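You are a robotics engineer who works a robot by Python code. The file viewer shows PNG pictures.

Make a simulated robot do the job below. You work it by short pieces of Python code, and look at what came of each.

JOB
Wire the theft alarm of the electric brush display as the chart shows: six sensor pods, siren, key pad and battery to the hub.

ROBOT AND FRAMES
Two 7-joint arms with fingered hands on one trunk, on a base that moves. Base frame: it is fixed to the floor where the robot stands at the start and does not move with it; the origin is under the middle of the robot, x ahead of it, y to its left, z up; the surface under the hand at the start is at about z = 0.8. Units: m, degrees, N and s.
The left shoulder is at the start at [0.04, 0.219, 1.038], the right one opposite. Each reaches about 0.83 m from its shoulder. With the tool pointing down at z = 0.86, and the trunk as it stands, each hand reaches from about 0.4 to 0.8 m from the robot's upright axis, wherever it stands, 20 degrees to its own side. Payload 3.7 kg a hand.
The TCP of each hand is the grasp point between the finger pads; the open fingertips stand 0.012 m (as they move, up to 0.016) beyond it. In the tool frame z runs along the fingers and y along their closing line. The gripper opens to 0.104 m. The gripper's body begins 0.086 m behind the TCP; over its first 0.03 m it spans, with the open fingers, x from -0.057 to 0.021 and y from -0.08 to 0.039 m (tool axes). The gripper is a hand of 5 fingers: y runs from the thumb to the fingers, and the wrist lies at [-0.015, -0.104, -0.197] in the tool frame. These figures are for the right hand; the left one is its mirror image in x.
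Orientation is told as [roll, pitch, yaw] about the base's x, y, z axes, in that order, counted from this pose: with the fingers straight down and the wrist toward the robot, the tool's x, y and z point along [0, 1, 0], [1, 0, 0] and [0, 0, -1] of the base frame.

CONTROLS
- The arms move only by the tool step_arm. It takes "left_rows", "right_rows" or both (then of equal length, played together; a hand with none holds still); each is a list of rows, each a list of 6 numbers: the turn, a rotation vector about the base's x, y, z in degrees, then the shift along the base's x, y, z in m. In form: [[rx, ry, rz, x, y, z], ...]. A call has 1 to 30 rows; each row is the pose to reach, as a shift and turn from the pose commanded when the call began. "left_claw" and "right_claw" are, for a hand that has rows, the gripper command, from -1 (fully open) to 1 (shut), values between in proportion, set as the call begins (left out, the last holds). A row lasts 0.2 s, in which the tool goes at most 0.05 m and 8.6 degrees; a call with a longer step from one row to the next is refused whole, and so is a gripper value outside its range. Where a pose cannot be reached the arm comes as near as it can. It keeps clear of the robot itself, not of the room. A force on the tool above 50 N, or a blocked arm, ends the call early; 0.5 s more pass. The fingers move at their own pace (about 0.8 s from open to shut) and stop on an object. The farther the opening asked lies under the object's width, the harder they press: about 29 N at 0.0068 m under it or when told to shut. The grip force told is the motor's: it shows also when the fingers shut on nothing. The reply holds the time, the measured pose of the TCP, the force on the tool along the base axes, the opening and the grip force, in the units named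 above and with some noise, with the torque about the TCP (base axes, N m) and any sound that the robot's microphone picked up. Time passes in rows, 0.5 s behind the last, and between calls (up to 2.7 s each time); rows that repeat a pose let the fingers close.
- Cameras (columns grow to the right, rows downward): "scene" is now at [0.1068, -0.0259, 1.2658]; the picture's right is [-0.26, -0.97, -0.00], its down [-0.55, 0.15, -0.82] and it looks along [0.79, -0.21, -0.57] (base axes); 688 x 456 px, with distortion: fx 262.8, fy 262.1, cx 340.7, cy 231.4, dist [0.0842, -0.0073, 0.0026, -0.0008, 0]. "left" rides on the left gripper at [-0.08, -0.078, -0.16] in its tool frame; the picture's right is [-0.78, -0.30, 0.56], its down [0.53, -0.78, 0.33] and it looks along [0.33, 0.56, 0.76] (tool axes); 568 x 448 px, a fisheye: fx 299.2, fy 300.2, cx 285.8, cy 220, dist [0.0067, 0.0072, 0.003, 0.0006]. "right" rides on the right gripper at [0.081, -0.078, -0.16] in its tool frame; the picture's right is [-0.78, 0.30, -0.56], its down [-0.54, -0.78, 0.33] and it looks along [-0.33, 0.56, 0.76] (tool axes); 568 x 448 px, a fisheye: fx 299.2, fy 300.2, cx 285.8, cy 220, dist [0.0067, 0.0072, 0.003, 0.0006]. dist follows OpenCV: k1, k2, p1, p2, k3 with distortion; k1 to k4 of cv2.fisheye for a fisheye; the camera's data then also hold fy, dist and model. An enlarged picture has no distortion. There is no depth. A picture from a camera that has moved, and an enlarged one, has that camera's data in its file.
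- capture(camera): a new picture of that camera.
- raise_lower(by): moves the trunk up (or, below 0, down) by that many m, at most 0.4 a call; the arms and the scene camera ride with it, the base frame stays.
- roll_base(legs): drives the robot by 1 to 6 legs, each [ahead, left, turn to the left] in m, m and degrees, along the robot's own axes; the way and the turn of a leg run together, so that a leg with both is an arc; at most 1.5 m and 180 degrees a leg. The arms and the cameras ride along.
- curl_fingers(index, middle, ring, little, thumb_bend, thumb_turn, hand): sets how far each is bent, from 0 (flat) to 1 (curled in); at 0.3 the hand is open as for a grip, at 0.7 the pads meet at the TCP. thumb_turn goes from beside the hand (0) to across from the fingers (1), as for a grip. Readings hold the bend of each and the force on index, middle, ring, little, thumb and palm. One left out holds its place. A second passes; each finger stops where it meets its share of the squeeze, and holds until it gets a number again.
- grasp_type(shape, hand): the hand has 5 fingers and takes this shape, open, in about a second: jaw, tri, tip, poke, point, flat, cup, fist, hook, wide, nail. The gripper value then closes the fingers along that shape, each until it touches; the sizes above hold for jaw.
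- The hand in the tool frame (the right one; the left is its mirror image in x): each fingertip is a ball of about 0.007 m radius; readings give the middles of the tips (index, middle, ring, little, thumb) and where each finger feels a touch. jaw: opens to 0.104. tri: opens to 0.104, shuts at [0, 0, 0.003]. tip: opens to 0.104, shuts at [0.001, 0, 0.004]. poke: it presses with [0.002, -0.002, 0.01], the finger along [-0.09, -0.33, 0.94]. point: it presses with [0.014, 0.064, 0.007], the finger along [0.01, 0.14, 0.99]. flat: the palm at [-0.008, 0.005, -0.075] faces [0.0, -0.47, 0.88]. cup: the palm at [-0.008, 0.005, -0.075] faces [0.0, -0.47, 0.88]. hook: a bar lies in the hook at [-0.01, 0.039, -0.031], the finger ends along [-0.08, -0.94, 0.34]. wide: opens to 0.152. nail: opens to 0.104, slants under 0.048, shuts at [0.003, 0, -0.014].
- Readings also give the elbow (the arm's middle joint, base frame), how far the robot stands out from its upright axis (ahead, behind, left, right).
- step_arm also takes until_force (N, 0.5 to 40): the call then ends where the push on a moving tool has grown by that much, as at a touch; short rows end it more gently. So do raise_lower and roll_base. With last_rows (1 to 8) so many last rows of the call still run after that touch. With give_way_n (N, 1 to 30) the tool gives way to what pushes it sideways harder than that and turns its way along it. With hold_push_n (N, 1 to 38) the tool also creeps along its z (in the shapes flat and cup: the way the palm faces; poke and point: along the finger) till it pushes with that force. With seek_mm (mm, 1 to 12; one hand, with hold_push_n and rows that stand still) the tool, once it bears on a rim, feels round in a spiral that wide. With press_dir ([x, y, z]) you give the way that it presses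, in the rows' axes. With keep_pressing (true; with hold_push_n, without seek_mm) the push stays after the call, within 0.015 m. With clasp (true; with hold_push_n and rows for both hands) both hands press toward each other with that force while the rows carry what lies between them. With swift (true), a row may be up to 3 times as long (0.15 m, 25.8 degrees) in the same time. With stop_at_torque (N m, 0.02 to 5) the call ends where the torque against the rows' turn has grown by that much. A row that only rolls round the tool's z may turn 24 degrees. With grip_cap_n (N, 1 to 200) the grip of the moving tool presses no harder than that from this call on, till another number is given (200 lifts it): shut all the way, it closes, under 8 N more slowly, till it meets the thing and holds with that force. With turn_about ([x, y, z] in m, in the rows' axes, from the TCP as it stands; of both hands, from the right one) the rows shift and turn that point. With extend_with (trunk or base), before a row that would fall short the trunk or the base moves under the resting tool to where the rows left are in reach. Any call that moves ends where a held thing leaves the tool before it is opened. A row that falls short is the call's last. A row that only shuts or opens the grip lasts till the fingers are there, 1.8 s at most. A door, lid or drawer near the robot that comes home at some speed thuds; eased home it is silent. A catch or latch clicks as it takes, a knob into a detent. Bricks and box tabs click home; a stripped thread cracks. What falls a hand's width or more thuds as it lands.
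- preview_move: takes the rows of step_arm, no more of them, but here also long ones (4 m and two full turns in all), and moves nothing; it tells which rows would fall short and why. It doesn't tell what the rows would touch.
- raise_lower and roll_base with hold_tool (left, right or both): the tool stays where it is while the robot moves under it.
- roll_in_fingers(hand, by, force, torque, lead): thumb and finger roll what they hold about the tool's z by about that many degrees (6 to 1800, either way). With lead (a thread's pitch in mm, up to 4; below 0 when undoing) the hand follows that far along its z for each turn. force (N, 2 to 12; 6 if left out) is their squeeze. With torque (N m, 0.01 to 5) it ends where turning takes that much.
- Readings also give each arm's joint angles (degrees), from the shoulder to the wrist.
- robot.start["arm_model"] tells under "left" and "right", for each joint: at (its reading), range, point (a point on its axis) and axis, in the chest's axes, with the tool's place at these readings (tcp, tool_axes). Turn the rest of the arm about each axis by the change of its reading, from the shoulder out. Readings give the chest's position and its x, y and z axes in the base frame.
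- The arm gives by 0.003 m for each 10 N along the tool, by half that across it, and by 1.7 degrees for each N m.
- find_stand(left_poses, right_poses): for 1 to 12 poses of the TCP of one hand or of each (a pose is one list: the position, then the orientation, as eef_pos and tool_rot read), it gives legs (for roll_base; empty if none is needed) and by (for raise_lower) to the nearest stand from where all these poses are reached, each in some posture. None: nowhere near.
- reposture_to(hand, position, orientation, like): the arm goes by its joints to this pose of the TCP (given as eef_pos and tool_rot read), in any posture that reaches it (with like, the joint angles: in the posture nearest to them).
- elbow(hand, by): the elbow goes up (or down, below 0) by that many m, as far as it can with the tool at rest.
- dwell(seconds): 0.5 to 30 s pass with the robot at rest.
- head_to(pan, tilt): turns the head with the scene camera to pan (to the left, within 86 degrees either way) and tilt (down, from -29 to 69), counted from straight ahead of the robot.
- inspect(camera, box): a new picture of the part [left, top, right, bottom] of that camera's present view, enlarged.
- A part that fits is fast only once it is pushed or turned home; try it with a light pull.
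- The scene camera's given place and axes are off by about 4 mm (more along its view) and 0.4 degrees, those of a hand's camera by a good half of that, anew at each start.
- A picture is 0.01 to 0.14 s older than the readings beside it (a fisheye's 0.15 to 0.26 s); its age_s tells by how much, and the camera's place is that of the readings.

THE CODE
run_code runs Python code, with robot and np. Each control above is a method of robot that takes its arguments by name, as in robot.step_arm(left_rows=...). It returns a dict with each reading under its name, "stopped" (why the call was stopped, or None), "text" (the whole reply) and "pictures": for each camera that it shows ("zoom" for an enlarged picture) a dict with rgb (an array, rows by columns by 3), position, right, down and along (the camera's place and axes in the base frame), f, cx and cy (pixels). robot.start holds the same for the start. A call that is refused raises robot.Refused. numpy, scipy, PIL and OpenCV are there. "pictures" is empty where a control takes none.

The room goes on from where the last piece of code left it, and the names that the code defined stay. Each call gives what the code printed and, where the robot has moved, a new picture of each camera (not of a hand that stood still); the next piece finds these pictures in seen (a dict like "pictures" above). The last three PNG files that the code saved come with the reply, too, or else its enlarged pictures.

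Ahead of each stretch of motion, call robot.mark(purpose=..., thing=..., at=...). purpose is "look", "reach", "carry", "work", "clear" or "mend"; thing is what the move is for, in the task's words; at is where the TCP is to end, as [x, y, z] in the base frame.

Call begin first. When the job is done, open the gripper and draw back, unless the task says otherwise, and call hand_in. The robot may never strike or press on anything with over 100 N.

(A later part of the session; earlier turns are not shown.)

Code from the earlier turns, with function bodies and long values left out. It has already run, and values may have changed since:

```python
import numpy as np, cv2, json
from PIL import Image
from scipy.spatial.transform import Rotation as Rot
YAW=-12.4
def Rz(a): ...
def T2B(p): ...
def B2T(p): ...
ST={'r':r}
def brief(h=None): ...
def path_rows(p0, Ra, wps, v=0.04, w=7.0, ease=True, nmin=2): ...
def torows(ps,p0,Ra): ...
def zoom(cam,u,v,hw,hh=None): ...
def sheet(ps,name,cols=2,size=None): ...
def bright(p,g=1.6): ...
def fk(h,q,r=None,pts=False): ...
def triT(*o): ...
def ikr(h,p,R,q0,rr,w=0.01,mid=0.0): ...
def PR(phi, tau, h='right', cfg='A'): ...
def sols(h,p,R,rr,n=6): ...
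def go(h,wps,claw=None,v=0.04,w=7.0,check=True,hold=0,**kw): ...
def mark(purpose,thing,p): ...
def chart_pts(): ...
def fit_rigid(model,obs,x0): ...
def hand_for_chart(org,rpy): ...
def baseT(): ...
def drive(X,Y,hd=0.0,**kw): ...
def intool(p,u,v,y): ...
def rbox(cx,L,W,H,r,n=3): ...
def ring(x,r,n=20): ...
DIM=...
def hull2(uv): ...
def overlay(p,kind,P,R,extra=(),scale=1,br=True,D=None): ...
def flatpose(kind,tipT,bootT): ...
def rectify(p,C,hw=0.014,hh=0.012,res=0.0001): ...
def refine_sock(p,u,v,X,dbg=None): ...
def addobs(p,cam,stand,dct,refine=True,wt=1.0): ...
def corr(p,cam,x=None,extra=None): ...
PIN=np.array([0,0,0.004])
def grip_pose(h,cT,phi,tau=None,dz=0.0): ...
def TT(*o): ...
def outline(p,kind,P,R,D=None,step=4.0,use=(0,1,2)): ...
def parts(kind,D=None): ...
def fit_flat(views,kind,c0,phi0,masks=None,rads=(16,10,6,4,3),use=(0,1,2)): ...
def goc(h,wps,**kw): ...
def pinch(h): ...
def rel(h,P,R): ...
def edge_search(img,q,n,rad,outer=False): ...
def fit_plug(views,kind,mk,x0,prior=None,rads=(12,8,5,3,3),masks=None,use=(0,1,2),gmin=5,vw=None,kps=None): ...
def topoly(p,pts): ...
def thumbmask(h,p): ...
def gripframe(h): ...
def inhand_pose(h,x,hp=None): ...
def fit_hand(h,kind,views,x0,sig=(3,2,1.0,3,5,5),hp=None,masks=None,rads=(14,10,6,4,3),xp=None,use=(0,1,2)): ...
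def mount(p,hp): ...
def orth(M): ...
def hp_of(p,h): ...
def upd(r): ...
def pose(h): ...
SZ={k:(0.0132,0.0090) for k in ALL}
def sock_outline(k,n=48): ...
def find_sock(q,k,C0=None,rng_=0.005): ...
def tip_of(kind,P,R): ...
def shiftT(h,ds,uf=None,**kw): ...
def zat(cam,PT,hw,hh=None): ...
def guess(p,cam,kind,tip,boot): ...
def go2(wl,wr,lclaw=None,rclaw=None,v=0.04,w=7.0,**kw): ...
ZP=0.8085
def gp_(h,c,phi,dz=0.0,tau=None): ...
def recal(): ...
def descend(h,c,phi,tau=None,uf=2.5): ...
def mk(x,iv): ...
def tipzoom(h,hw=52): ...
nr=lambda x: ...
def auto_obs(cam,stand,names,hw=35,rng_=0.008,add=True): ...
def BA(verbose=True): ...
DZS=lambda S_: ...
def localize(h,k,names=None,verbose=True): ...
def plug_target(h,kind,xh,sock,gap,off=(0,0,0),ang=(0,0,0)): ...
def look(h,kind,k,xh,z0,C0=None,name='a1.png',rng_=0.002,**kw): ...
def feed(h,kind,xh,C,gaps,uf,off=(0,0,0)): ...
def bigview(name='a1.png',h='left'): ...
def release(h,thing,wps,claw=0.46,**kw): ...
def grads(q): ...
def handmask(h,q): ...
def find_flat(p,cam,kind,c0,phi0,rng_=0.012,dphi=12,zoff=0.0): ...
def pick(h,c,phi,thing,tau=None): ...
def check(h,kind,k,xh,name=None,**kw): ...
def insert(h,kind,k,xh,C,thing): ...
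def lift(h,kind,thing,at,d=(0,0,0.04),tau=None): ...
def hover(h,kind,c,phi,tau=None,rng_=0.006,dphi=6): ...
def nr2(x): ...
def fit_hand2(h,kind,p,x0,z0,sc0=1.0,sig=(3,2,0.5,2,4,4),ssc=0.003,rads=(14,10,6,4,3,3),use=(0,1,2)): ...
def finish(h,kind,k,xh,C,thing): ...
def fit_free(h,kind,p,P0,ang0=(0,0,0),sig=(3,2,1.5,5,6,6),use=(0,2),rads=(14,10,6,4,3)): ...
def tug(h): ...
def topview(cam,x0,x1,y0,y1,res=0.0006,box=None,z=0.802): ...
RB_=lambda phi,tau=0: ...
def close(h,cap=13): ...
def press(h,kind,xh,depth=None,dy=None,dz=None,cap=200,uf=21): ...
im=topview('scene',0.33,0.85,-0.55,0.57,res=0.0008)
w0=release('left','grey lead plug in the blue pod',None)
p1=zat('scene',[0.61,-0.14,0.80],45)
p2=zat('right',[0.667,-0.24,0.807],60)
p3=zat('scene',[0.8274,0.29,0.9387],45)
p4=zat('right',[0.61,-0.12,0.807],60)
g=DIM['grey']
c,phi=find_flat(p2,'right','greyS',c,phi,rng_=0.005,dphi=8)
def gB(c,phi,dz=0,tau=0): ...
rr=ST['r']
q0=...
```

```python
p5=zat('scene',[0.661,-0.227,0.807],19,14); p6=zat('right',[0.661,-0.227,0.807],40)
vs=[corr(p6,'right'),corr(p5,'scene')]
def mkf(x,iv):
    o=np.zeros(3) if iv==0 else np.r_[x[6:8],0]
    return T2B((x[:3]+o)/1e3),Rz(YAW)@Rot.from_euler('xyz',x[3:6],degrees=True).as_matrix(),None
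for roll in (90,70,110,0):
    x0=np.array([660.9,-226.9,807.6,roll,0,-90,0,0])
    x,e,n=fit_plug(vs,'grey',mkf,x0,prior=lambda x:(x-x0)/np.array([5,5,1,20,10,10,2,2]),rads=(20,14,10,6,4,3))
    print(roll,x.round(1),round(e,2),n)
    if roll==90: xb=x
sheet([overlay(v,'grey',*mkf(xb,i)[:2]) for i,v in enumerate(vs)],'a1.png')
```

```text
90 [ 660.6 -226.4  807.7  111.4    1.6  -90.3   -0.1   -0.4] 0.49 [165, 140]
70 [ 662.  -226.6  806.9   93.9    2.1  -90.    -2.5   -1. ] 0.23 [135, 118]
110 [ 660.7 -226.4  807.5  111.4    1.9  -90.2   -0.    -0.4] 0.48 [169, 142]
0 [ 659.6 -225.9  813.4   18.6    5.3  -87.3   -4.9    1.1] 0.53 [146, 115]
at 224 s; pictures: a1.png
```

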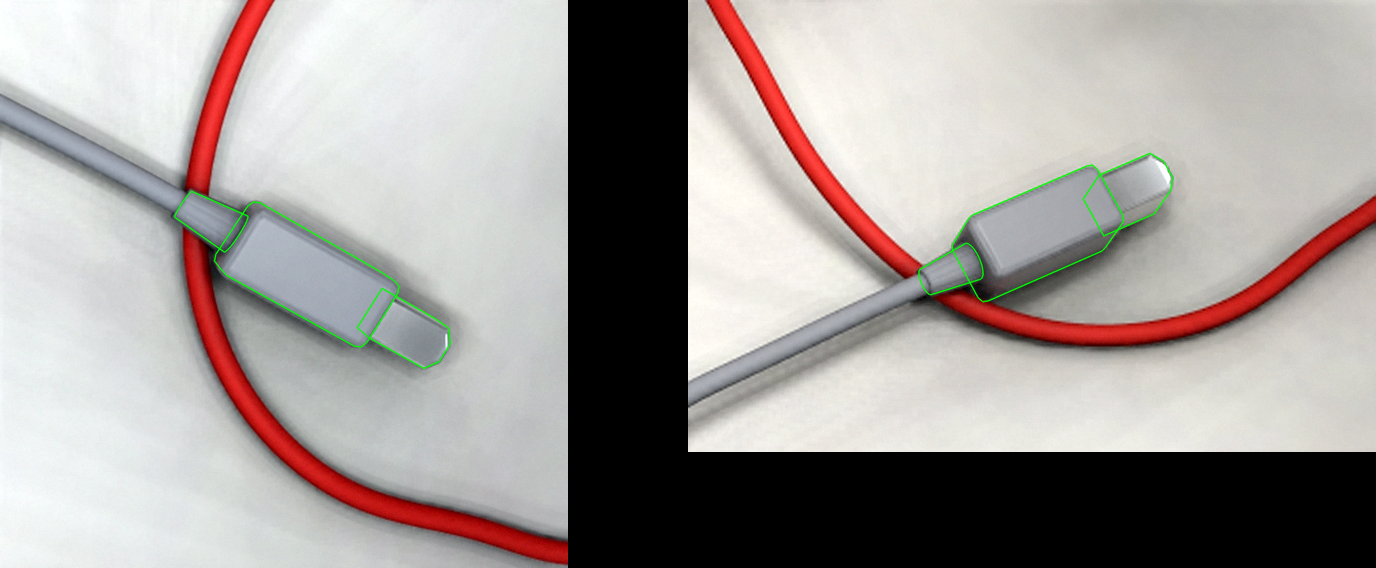

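```python
c=np.array([0.6615,-0.2275,0.8076]); th='grey lead plug hooked round the battery lead'
mark('reach',th,gB(c,-90,0.003)[0])
go('right',[gB(c,-90,0.05),gB(c,-90,0.003)],v=0.03); brief('right'); print(pinch('right'))
o1=zoom('right',272,280,62)
close('right'); o2=zoom('right',272,280,62); sheet([bright(o1),bright(o2)],'a1.png')
```

```text
right T [ 0.6606 -0.2269  0.8159] rpyT [ 0.1  0.  -0.1] F [-0.5  0.1  0. ] w 0.0272 g 0.0 ff [0.0, 0.0, 0.0, 0.0, 0.0, 0.0] 
   q [24.1, 50.2, -31.6, 96.8, 37.1, -59.7, 29.6] elbowT [ 0.286 -0.35   1.012]
stopped None t 225.6 []
[ 0.6606 -0.2269  0.8119]
closed w 0.0083 g 13.2 [11.8, 0.0, 0.0, 0.0, 11.9, 0.1] [[0.0015, 0.0078, 0.004], None, None, None, [0.0016, -0.0045, 0.0034]]
at 227 s; pictures: scene, right, a1.png
```

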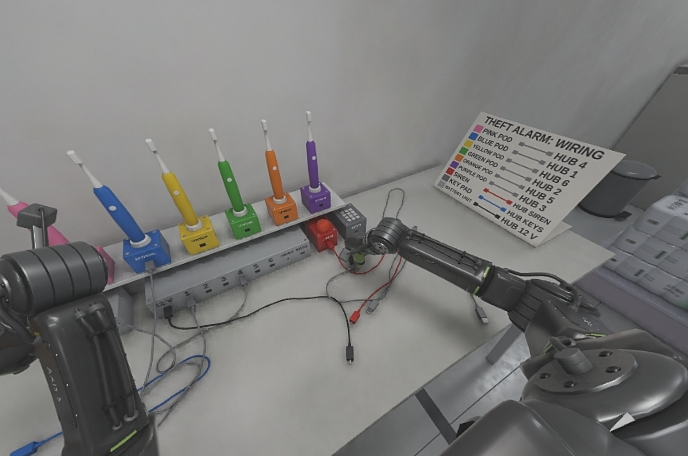

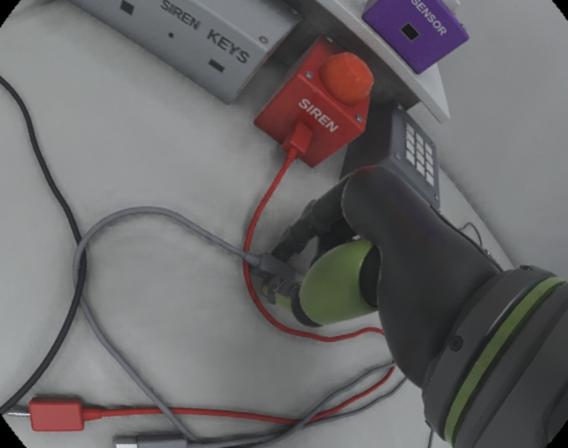

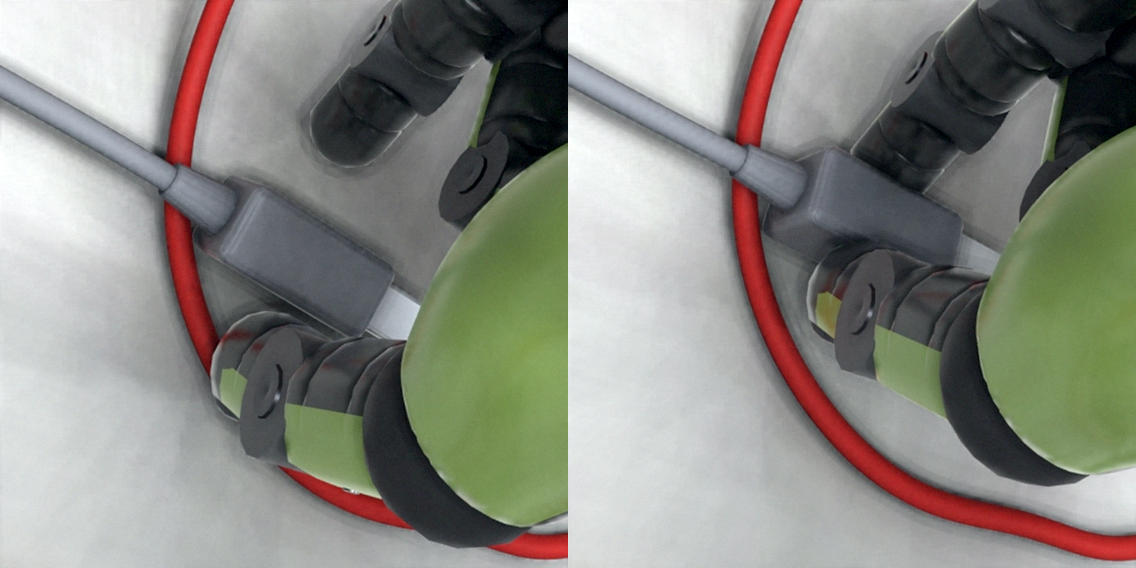

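```python
cp=[0.592,0.003]
mark('carry',th,gB(cp,20,0.0034)[0])
go('right',[gB(c,-90,0.035),gB([0.645,-0.14],-50,0.07),gB([0.605,-0.04],0,0.05),gB(cp,20,0.02),gB(cp,20,0.0036)],v=0.035,hold=1); brief('right'); print(pinch('right'))
o1=zoom('right',272,280,62); Image.fromarray(bright(o1)).save('a1.png')
```

```text
right T [0.591  0.0042 0.8157] rpyT [ -0.4   0.1 110.1] F [0.2 0.  0.1] w 0.0076 g 12.9 ff [12.5, 0.1, 0.1, 0.1, 12.7, 0.1] 
   q [45.4, 28.6, -51.5, 80.1, 85.4, -83.2, -74.6] elbowT [ 0.395 -0.251  1.009]
stopped None t 231.8 []
[0.5911 0.0042 0.8117]
at 232 s; pictures: scene, right, a1.png
```

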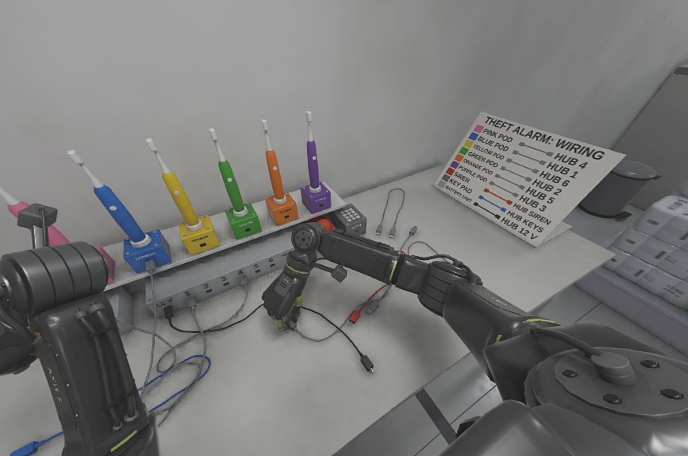

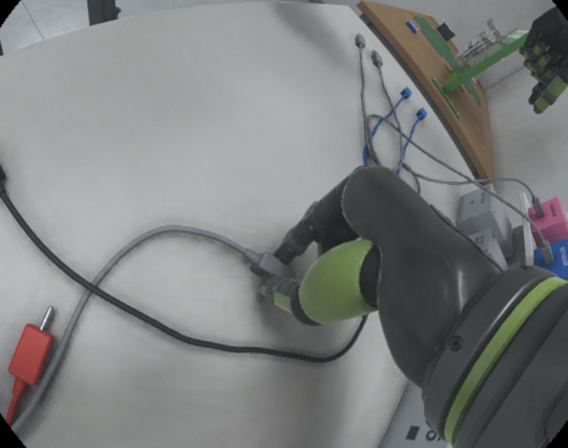

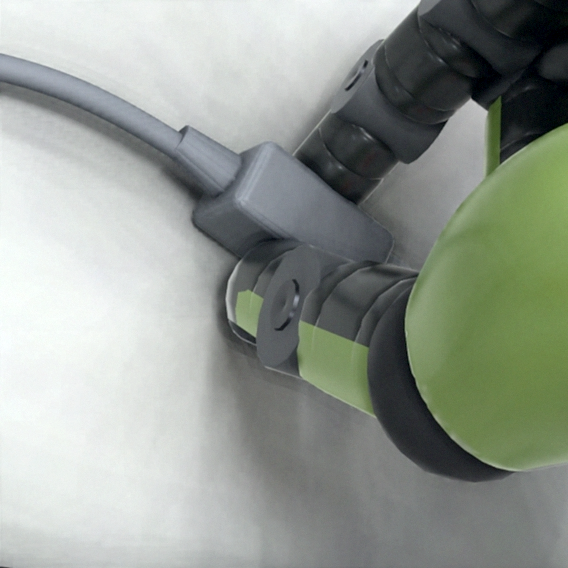

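```python
mark('clear',th,gB(cp,20,0.02)[0])
upd(robot.step_arm(right_rows=[[0]*6],right_claw=0.46))
go('right',[gB(cp,20,0.019)],hold=1); brief('right'); print(ST['r']['right_fingertips'])
o1=zoom('right',272,285,62); Image.fromarray(bright(o1)).save('a1.png')
```

```text
right T [0.5912 0.001  0.8302] rpyT [  0.3  -0.1 110. ] F [ 0.2 -0.5 -0.5] w 0.0276 g 0.0 ff [0.1, 0.1, 0.0, 0.0, 0.0, 0.1] 
   q [46.6, 29.0, -50.9, 81.0, 86.4, -85.1, -72.8] elbowT [ 0.396 -0.253  1.01 ]
stopped None t 234.7 []
[[-0.0003, 0.0216, 0.0046], [-0.0088, -0.0046, -0.0468], [-0.0256, -0.0069, -0.0568], [-0.0374, -0.0084, -0.0621], [0.0003, -0.0216, 0.0032]]
at 235 s; pictures: scene, right, a1.png
```

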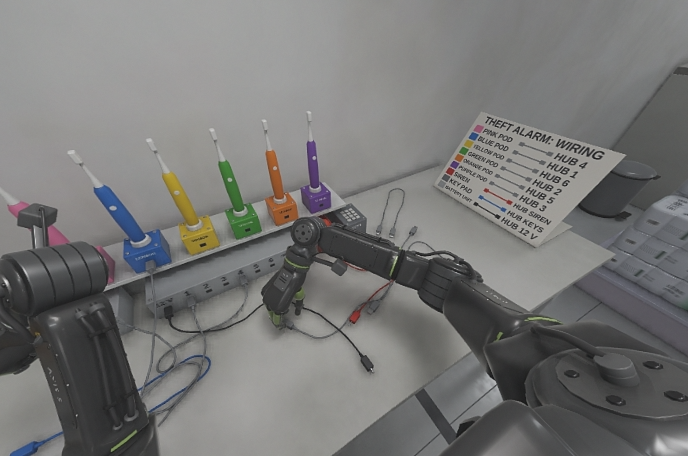

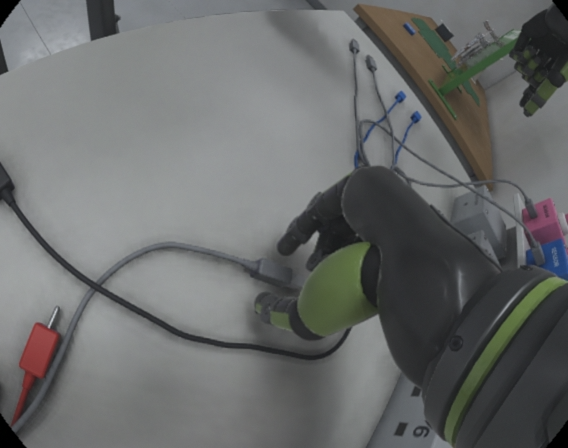

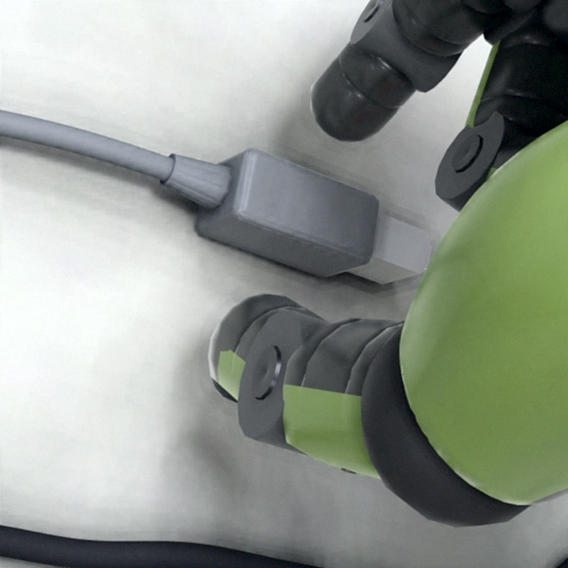

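```python
c,phi=guess(o1,'right','greyS',(432,255),(170,168)); print(c,phi)
c1,phi1=find_flat(o1,'right','greyS',c,phi,rng_=0.005,dphi=10); i1=find_flat.im
c2,phi2=find_flat(o1,'right','grey',c,phi,rng_=0.005,dphi=10); i2=find_flat.im
sheet([i1,i2],'a1.png')
```

```text
[0.595  0.0123 0.8079] 32.14634948204053
flat [0.5922 0.0079 0.8075] 33.1 score 0.23
flat [0.5909 0.0095 0.806 ] 30.1 score 0.25
at 235 s; pictures: a1.png
```

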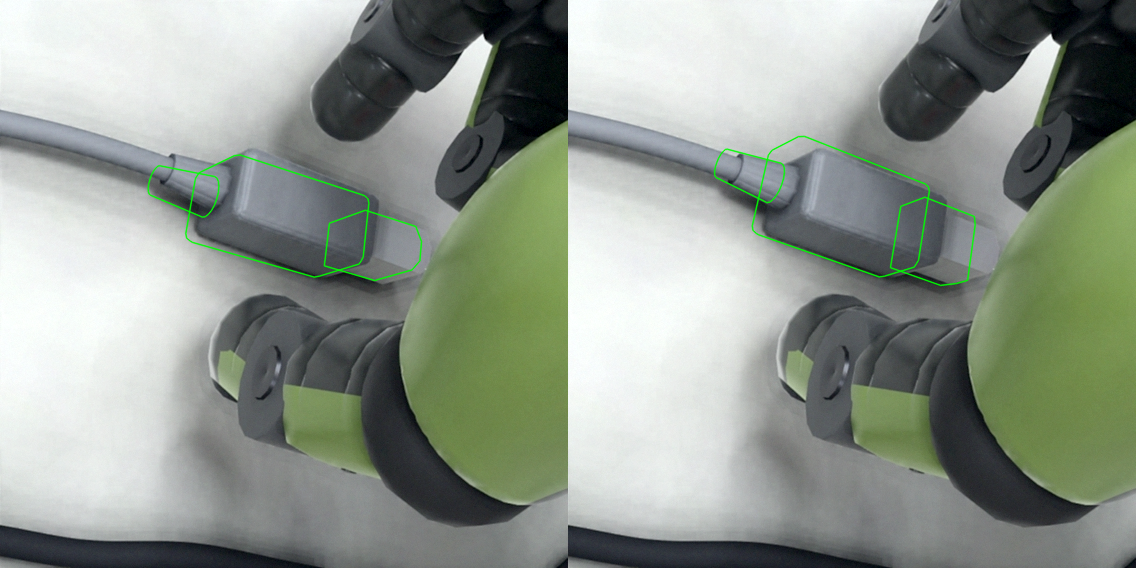

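```python
v=corr(o1,'right'); m=handmask('right',v)
msk=lambda q: not(0<=q[0]<m.shape[1] and 0<=q[1]<m.shape[0]) or m[int(q[1]),int(q[0])]==0
mk1=lambda x,iv:(T2B(x[:3]/1e3),Rz(YAW)@Rot.from_euler('xyz',x[3:6],degrees=True).as_matrix(),None)
res=[]
for roll in (90,75,105):
  for pit in (0,10):
    x0=np.array([594,7.5,808.5,roll,pit,30])
    x,e,n=fit_plug([v],'grey',mk1,x0,prior=lambda x:(x-x0)/np.array([5,5,1.0,20,10,10]),rads=(20,14,10,6,4,3),masks=[msk])
    print(roll,pit,x.round(1),round(e,2),n); res.append(((e+.1)/n[0]**2,x))
xb=min(res,key=lambda t:t[0])[1]
sheet([overlay(v,'grey',*mk1(xb,0)[:2]),bright(zat('scene',[0.594,0.007,0.807],25,20))],'a1.png')
```

```text
90 0 [591.9   6.4 813.   86.3   6.9  31.4] 0.4 [126]
90 10 [591.9   6.3 813.1  86.3   7.   31.4] 0.32 [123]
75 0 [591.9   6.4 813.   86.2   6.9  31.4] 0.4 [126]
75 10 [591.9   6.4 813.   86.3   6.9  31.4] 0.39 [126]
105 0 [591.9   6.4 812.9  86.2   6.9  31.3] 0.38 [124]
105 10 [591.9   6.4 813.   86.3   7.   31.4] 0.35 [124]
at 235 s; pictures: a1.png
```

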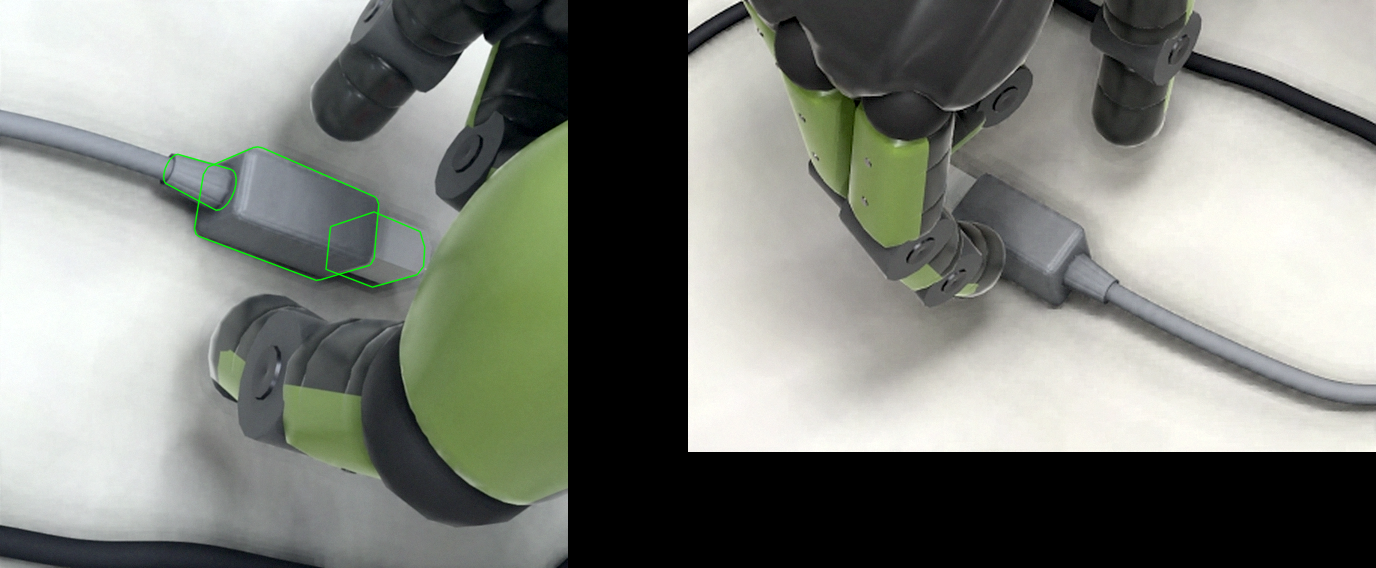

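```python
cam=B2T(v['position']); P=xb[:3]/1e3; P=cam+(P-cam)*(0.8095-cam[2])/(P[2]-cam[2]); print(P)
ph=30; R=RB_(ph); tipI=np.array([-0.0003,0.0216,0.0046]); yv=Rz(ph)@np.array([0,1,0])
tp=lambda dy,z:(T2B(np.r_[(P+yv*dy)[:2],z])-R@tipI,R)
mark('work','grey lead plug lying on its side',tp(0.02,0.822)[0])
go('right',[tp(0.0,0.829)])
p0,Ra=pose('right')
r=upd(robot.step_arm(right_rows=torows([tp(0,z) for z in (0.826,0.824,0.8225,0.821,0.820)],p0,Ra),until_force=2)); brief('right'); print(r.get('right_touch'))
o1=zoom('right',285,262,62); Image.fromarray(bright(o1)).save('a1.png')
```

```text
[0.5928 0.0085 0.8095]
right T [ 0.6027 -0.0105  0.8284] rpyT [ -0.1   0.1 119.9] F [-0.1 -0.6  0.8] w 0.0277 g 0.0 ff [1.0, 0.0, 0.0, 0.1, 0.0, 0.0] 
   q [50.0, 26.5, -52.2, 73.1, 88.2, -90.8, -85.2] elbowT [ 0.415 -0.24   1.021]
stopped stopped in row 4 (right hand): the force on the tool changed by as much as was asked; the commanded pose now lies on the row's line, as far along as the tool got t 237.0 []
[[0.0038, 0.0231, 0.0121], None, None, None, None]
at 237 s; pictures: scene, right, a1.png
```

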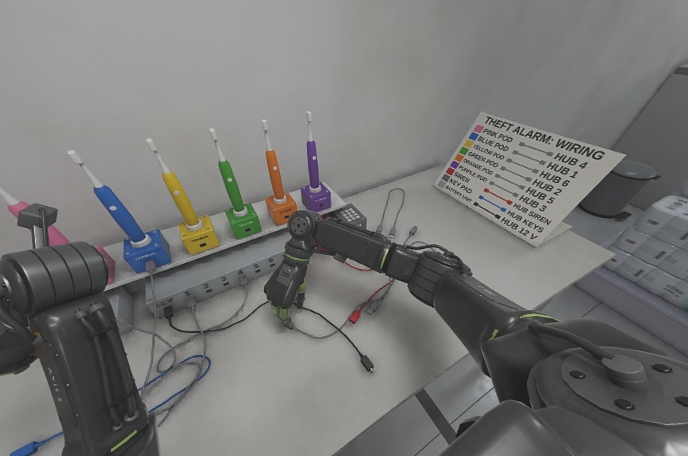

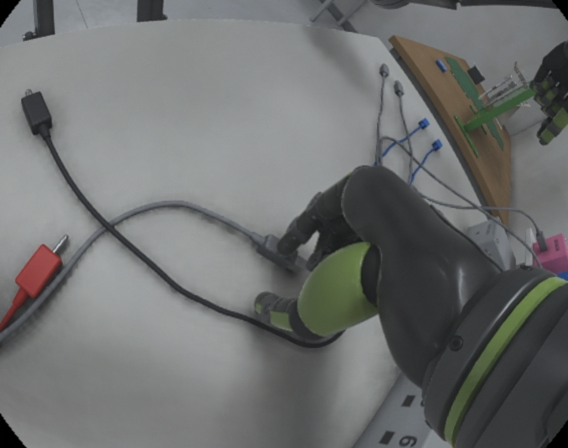

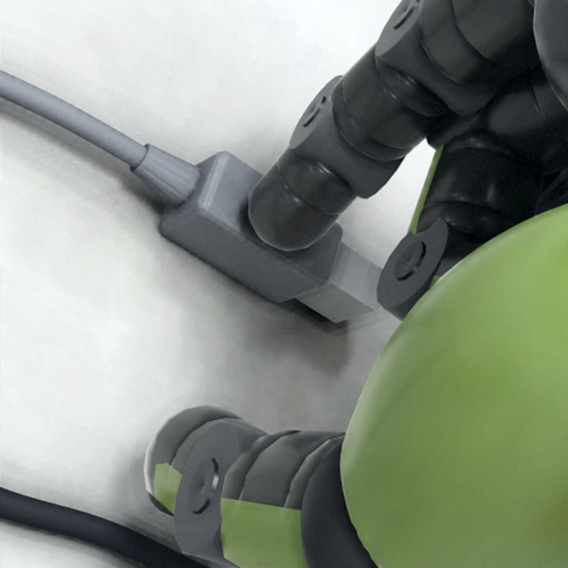

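```python
ds=[yv*0.002+[0,0,-0.0005],yv*0.006+[0,0,-0.0003],yv*0.010+[0,0,0],yv*0.014+[0,0,0],yv*0.018+[0,0,-0.0003],yv*0.022+[0,0,-0.0003],yv*0.025+[0,0,0.004],yv*0.027+[0,0,0.014],yv*0.027+[0,0,0.02]]
shiftT('right',ds)
o1=zoom('right',272,290,62); Image.fromarray(bright(o1)).save('a1.png')
```

```text
right T [0.5901 0.0109 0.8488] rpyT [ -0.1   0.2 119.9] F [ 0.8 -0.  -0.5] w 0.0277 g 0.1 ff [0.0, 0.0, 0.0, 0.1, 0.0, 0.1] 
   q [50.1, 26.1, -52.0, 79.0, 87.9, -91.2, -78.9] elbowT [ 0.412 -0.237  1.022]
stopped None t 239.7 []
at 240 s; pictures: scene, right, a1.png
```

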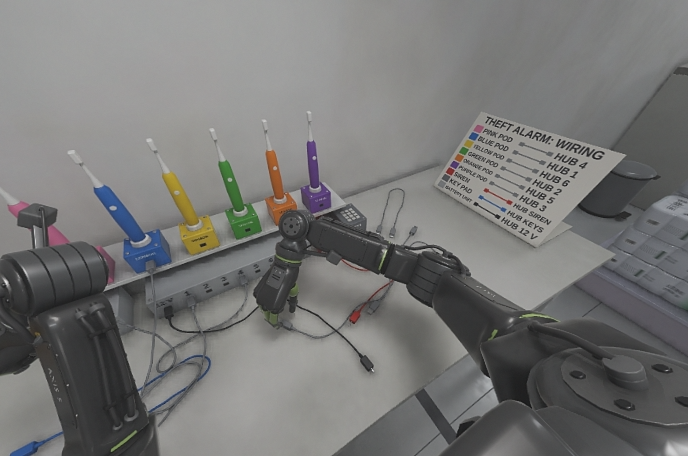

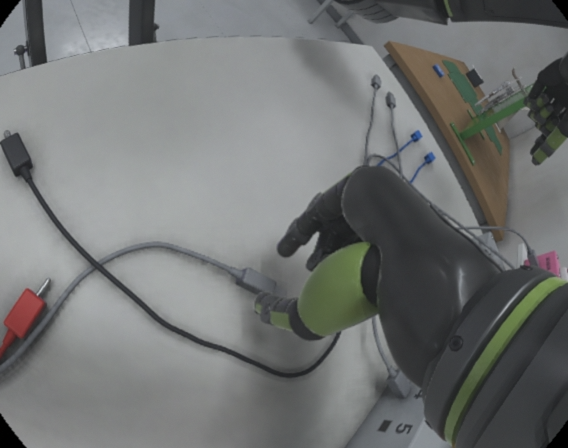

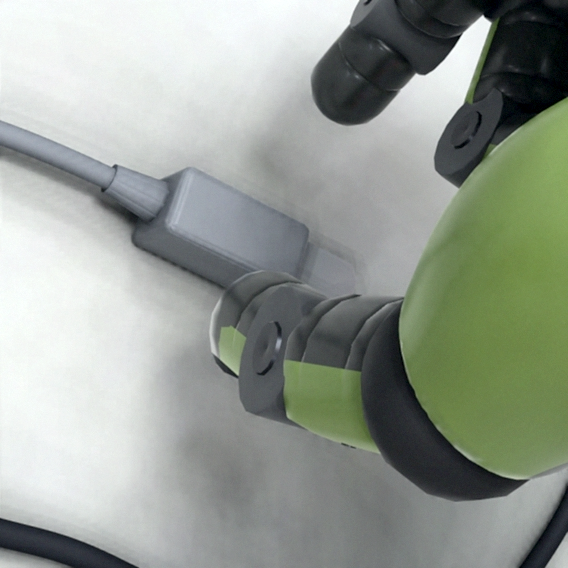

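```python
def fit6(p,cam,c0,phi0,kind='grey',rolls=(90,0),pits=(0,)):
    v=corr(p,cam); ms=None
    if cam!='scene':
        m=handmask(cam,v); ms=[lambda q: not(0<=q[0]<m.shape[1] and 0<=q[1]<m.shape[0]) or m[int(q[1]),int(q[0])]==0]
    mk1=lambda x,iv:(T2B(x[:3]/1e3),Rz(YAW)@Rot.from_euler('xyz',x[3:6],degrees=True).as_matrix(),None)
    res=[]
    for roll in rolls:
      for pit in pits:
        x0=np.array([c0[0]*1e3,c0[1]*1e3,807.6 if roll>45 else 806,roll,pit,phi0])
        x,e,n=fit_plug([v],kind,mk1,x0,prior=lambda x:(x-x0)/np.array([5,5,0.5,20,10,10]),rads=(20,14,10,6,4,3),masks=ms)
        print(roll,pit,x.round(1),round(e,2),n); res.append(((e+.1)/n[0]**2,x))
    xb=min(res,key=lambda t:t[0])[1]; fit6.im=overlay(v,kind,*mk1(xb,0)[:2]); return xb
c,phi=guess(o1,'right','grey',(360,285),(108,178)); print(c,phi)
xb=fit6(o1,'right',c,phi); sheet([fit6.im,bright(zat('scene',c,25,20))],'a1.png')
```

```text
[0.594  0.018  0.8063] 36.53370955567957
90 0 [591.9  11.9 811.9  86.7   3.3  34.1] 0.18 [98]
0 0 [594.3  18.1 801.7   4.9  -4.1  30.7] 0.25 [96]
at 240 s; pictures: a1.png
```

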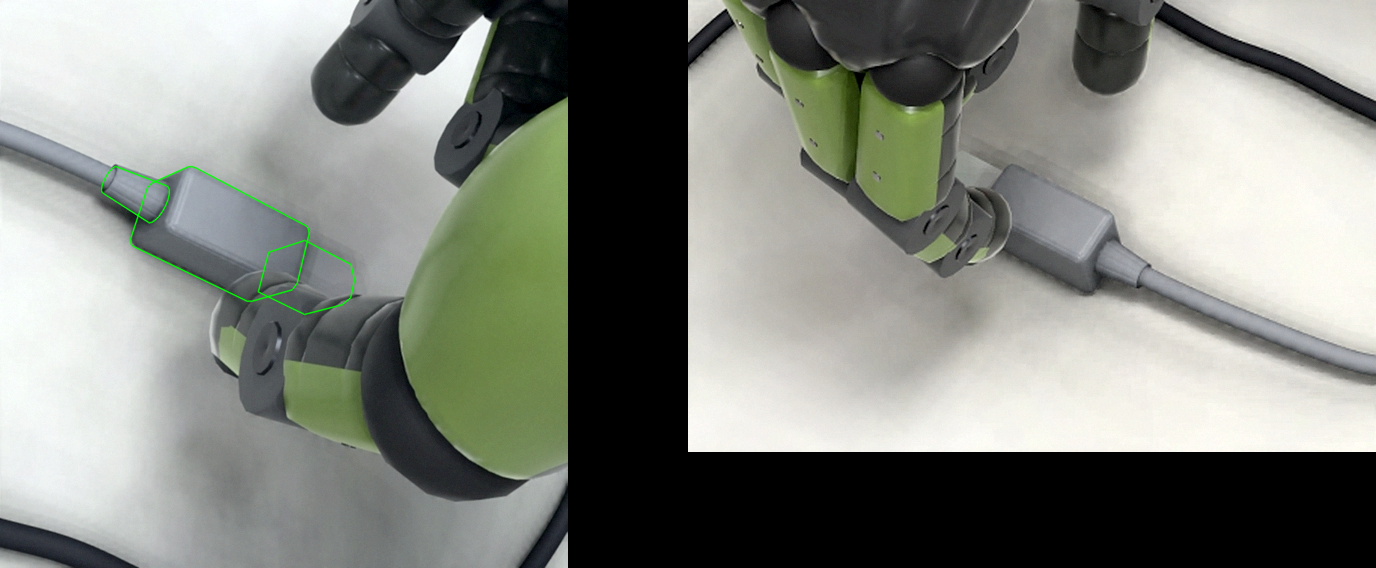

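```python
cam=B2T(corr(o1,'right')['position']); P=xb[:3]/1e3; P=cam+(P-cam)*(0.8095-cam[2])/(P[2]-cam[2]); print(P)
ph=32; R=RB_(ph); yv=Rz(ph)@np.array([0,1,0])
mark('mend','grey lead plug lying on its side',tp(-0.02,0.822)[0])
go('right',[tp(0.0005,0.829)])
p0,Ra=pose('right')
r=upd(robot.step_arm(right_rows=torows([tp(0.0005,z) for z in (0.826,0.824,0.8225,0.821,0.820)],p0,Ra),until_force=2.5)); brief('right'); print(r.get('right_touch'))
o0=zoom('right',285,262,62)
ds=[yv*-0.002+[0,0,-0.0005],yv*-0.006+[0,0,-0.0003],yv*-0.010+[0,0,0],yv*-0.014+[0,0,-0.0003],yv*-0.017+[0,0,-0.001],yv*-0.019+[0,0,-0.0016]]
shiftT('right',ds); print(ST['r'].get('right_touch'),ST['r']['right_fingertips'][0])
o1=zoom('right',285,262,62); sheet([bright(o0),bright(o1)],'a1.png')
```

```text
[0.5923 0.0132 0.8095]
right T [ 0.6046 -0.004   0.8282] rpyT [  0.   -0.2 122.1] F [0.9 0.2 1.9] w 0.0275 g 0.0 ff [1.9, 0.0, 0.0, 0.0, 0.1, 0.1] 
   q [50.8, 24.7, -52.5, 70.9, 88.0, -92.1, -87.1] elbowT [ 0.417 -0.231  1.022]
stopped stopped in row 4 (right hand): the force on the tool changed by as much as was asked; the commanded pose now lies on the row's line, as far along as the tool got t 242.1 []
[[0.0031, 0.0226, 0.012], None, None, None, None]
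right T [ 0.614  -0.0203  0.826 ] rpyT [  0.1  -0.  122.1] F [-0.8  0.5 -0.3] w 0.0281 g 0.0 ff [0.1, 0.0, 0.0, 0.1, 0.0, 0.0] 
   q [51.6, 25.0, -52.0, 67.7, 88.3, -93.0, -90.2] elbowT [ 0.419 -0.231  1.028]
stopped None t 243.6 []
None [0.0004, 0.0203, 0.0041]
at 244 s; pictures: scene, right, a1.png
```

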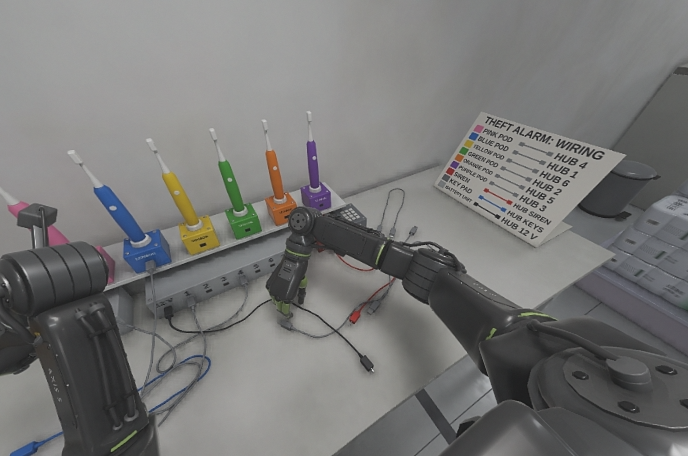

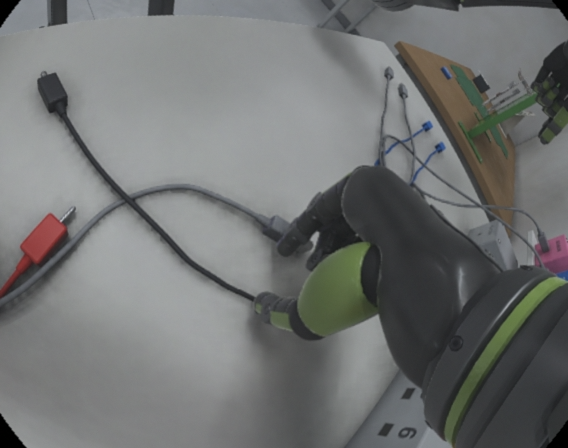

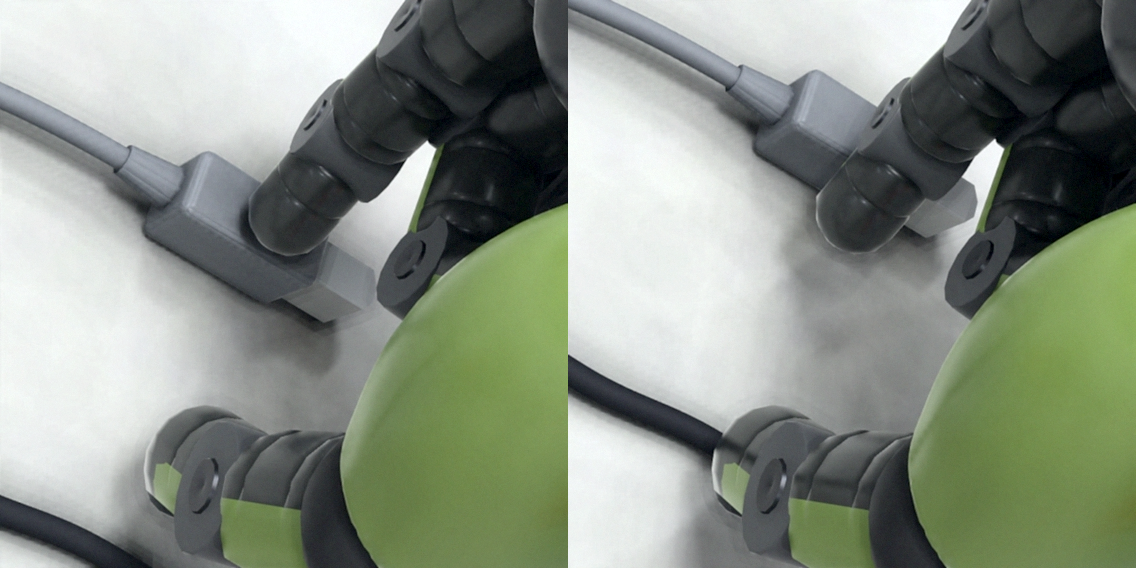

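```python
o2=zoom('right',55,95,40); s2=zat('scene',[0.435,-0.10,0.806],25,20)
sheet([bright(o2),bright(s2)],'a1.png')
im=topview('scene',0.33,0.85,-0.55,0.57,res=0.0008); Image.fromarray(im).save('a2.png')
```

```text
at 244 s; pictures: a1.png, a2.png
```

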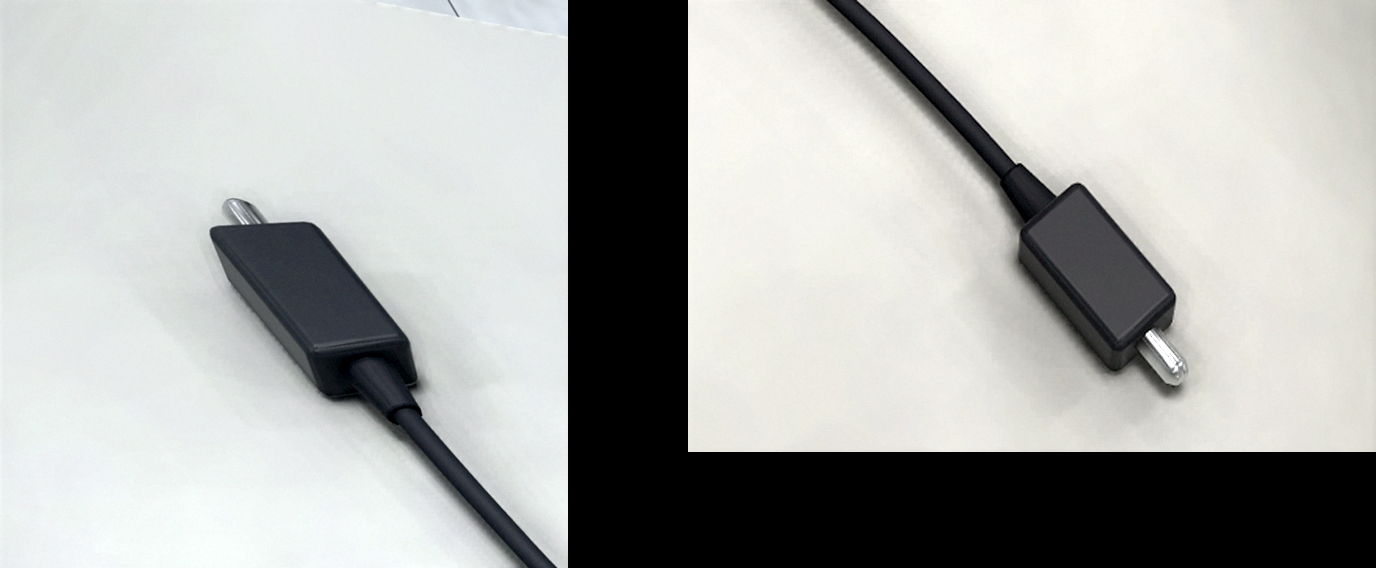

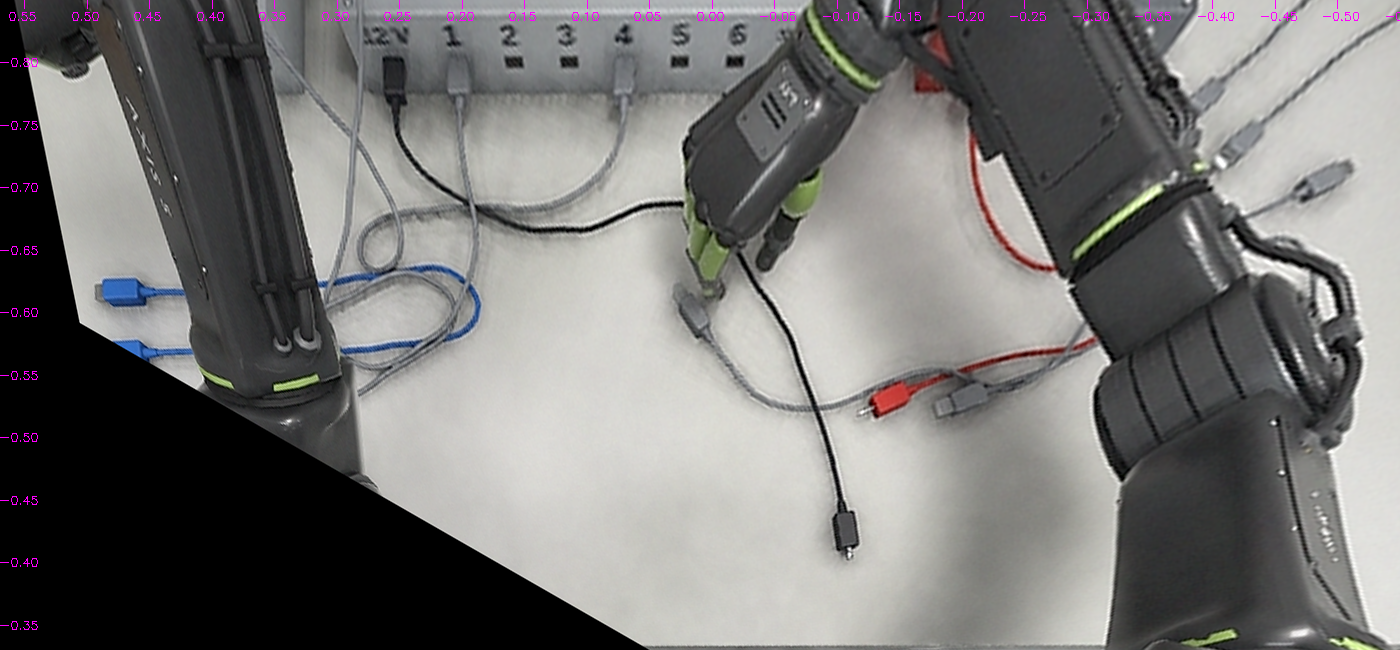

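```python
c,phi=guess(s2,'scene','black',(1178-688,380),(1012-688,170)); print(c,phi)
c,phi=find_flat(s2,'scene','black',c,phi,rng_=0.004,dphi=8); phi=phi%360
rr=ST['r']
for tau in (40,25):
    q0=rr['right_joint angles']
    for ps in [gp_('right',[0.52,-0.06],200,0.08,tau/2),gp_('right',c,phi,0.022,tau),gp_('right',c,phi,0,tau)]:
        q0,e,mg=ikr('right',*ps,q0,rr); pts=fk('right',q0,rr,pts=True)
        print(tau,q0.round(),round(e,1),round(mg))
print([B2T(np.array(x)).round(3) for x in pts[-1]] if isinstance(pts,tuple) else pts)
```

```text
[ 0.4236 -0.1048  0.8063] -173.09844215018197
flat [ 0.4236 -0.1049  0.806 ] -171.6 score 0.64
40 [  49.   37.  -51.   87.  100. -102.  -59.] 0.0 12
40 [ 36.  47. -52.  90. 106. -98. -51.] 0.0 16
40 [ 35.  45. -53.  86. 104. -97. -54.] 0.0 17
25 [ 47.  41. -48.  94.  98. -97. -61.] 0.0 17
25 [ 31.  54. -48. 103. 101. -87. -55.] 0.0 27
25 [ 29.  53. -49. 100. 100. -86. -57.] 0.0 28
[array([ 0.183, -0.043,  1.2  ]), array([ 0.183, -0.111,  1.2  ]), array([ 0.211, -0.187,  1.15 ]), array([ 0.295, -0.354,  1.029]), array([ 0.378, -0.313,  1.007]), array([ 0.536, -0.194,  0.985]), array([ 0.513, -0.164,  0.945])]
at 244 s; pictures: none, as the robot has not moved
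```

```python
th='battery lead, second plug'
p0,Ra=pose('right')
mark('reach',th,gp_('right',c,phi,0)[0])
wr=[(p0+[0,0,0.035],Ra),gp_('right',[0.50,-0.07],198,0.08,22),gp_('right',c,phi,0.045),gp_('right',c,phi,0.022)]
wl=[(T2B([0.56,0.36,1.04]),PR(-60,0,'left'))]
go2(wl,wr,rclaw=0.46); brief()
c,phi=hover('right','black',c,phi); Image.fromarray(find_flat.im).save('a1.png')
```

```text
PREVIEW: left hand would fall short: row 6, 7, 8, 9, 10, 11 (row 6: the arm would meet the robot's body; short by 0.005 m and 3.0 degrees; another posture of the arm reaches the last pose; with extend_with the robot looks for a place from which the rows are in reach)
left fingertips at the last pose, as now bent (base frame): [[0.645, 0.237, 1.036], [0.618, 0.237, 1.088], [0.61, 0.252, 1.095], [0.605, 0.262, 1.102], [0.603, 0.224, 1.037]]
right fingertips at the last pose, as now bent (base frame): [[0.393, -0.172, 0.831], [0.431, -0.2, 0.864], [0.448, -0.204, 0.861], [0.461, -0.206, 0.858], [0.39, -0.215, 0.832]]
Traceback (most recent call last):
  File "code117", line 7, in <module>
    go2(wl,wr,rclaw=0.46); brief()
    ~~~^^^^^^^^^^^^^^^^^^
  File "code57", line 8, in go2
    if 'every row is in reach' not in t: print('PREVIEW:',t); raise RuntimeError('not in reach')
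                                                              ^^^^^^^^^^^^^^^^^^^^^^^^^^^^^^^^^^
RuntimeError: not in reach
at 244 s; pictures: scene
```

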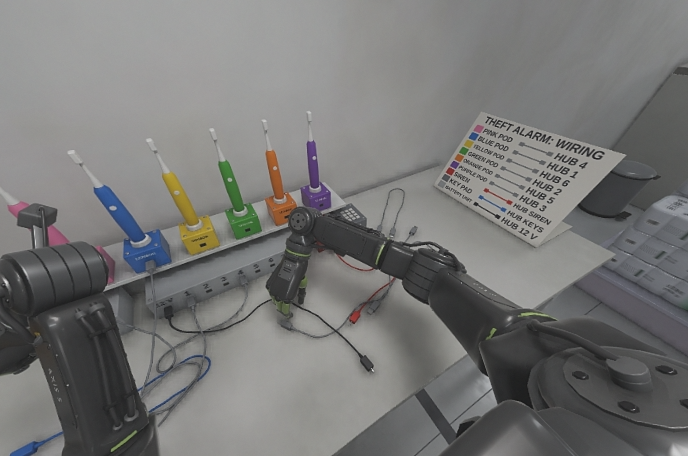

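```python
pl,Rl=pose('left')
for P_,ph_,ta in (([0.62,0.37,1.02],-70,10),([0.64,0.38,1.0],-80,0),([0.62,0.38,0.98],-70,0),([0.66,0.37,1.03],-60,10)):
    rows=torows(path_rows(pl,Rl,[(T2B(P_),PR(ph_,ta,'left'))]),pl,Rl); print(P_,ph_,robot.preview_move(left_rows=rows)['text'].split('\n')[0])
```

```text
[0.62, 0.37, 1.02] -70 every row is in reach
[0.64, 0.38, 1.0] -80 every row is in reach
[0.62, 0.38, 0.98] -70 every row is in reach
[0.66, 0.37, 1.03] -60 every row is in reach
at 244 s; pictures: scene
```

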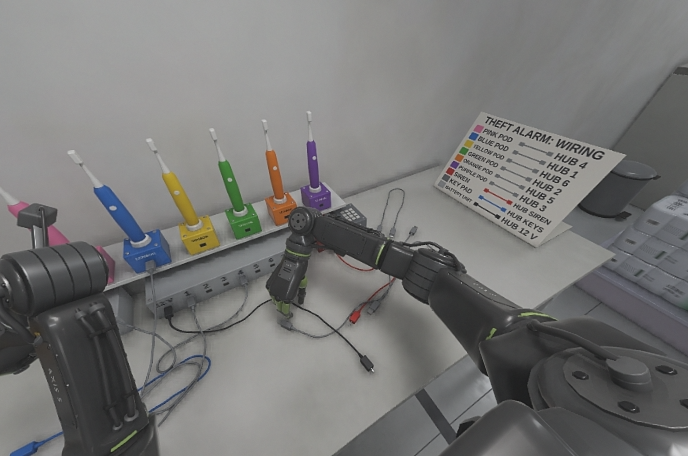

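```python
mark('reach',th,gp_('right',c,phi,0)[0])
wl=[(T2B([0.62,0.355,1.02]),PR(-70,10,'left'))]
go2(wl,wr,rclaw=0.46); brief()
c,phi=hover('right','black',c,phi); Image.fromarray(find_flat.im).save('a1.png')
```

```text
left T [0.6215 0.3549 1.0191] rpyT [-10.1   0.2  20. ] F [0.  0.7 0.6] w 0.0306 g 0.0 ff [0.0, 0.1, 0.1, 0.1, 0.0, 0.1] 
   q [39.2, -15.7, 19.6, 122.7, -21.0, -115.6, -7.9] elbowT [0.388 0.244 0.973]
right T [ 0.4259 -0.1049  0.831 ] rpyT [40.2  0.3 98.5] F [0.2 0.1 0.7] w 0.0281 g 0.2 ff [0.0, 0.1, 0.1, 0.0, 0.0, 0.1] 
   q [33.8, 45.1, -49.1, 89.8, 104.1, -100.2, -49.6] elbowT [ 0.32  -0.326  1.012]
stopped None t 246.4 []
flat [ 0.4254 -0.1057  0.806 ] 188.4 score 0.41
at 246 s; pictures: scene, right, left, a1.png
```

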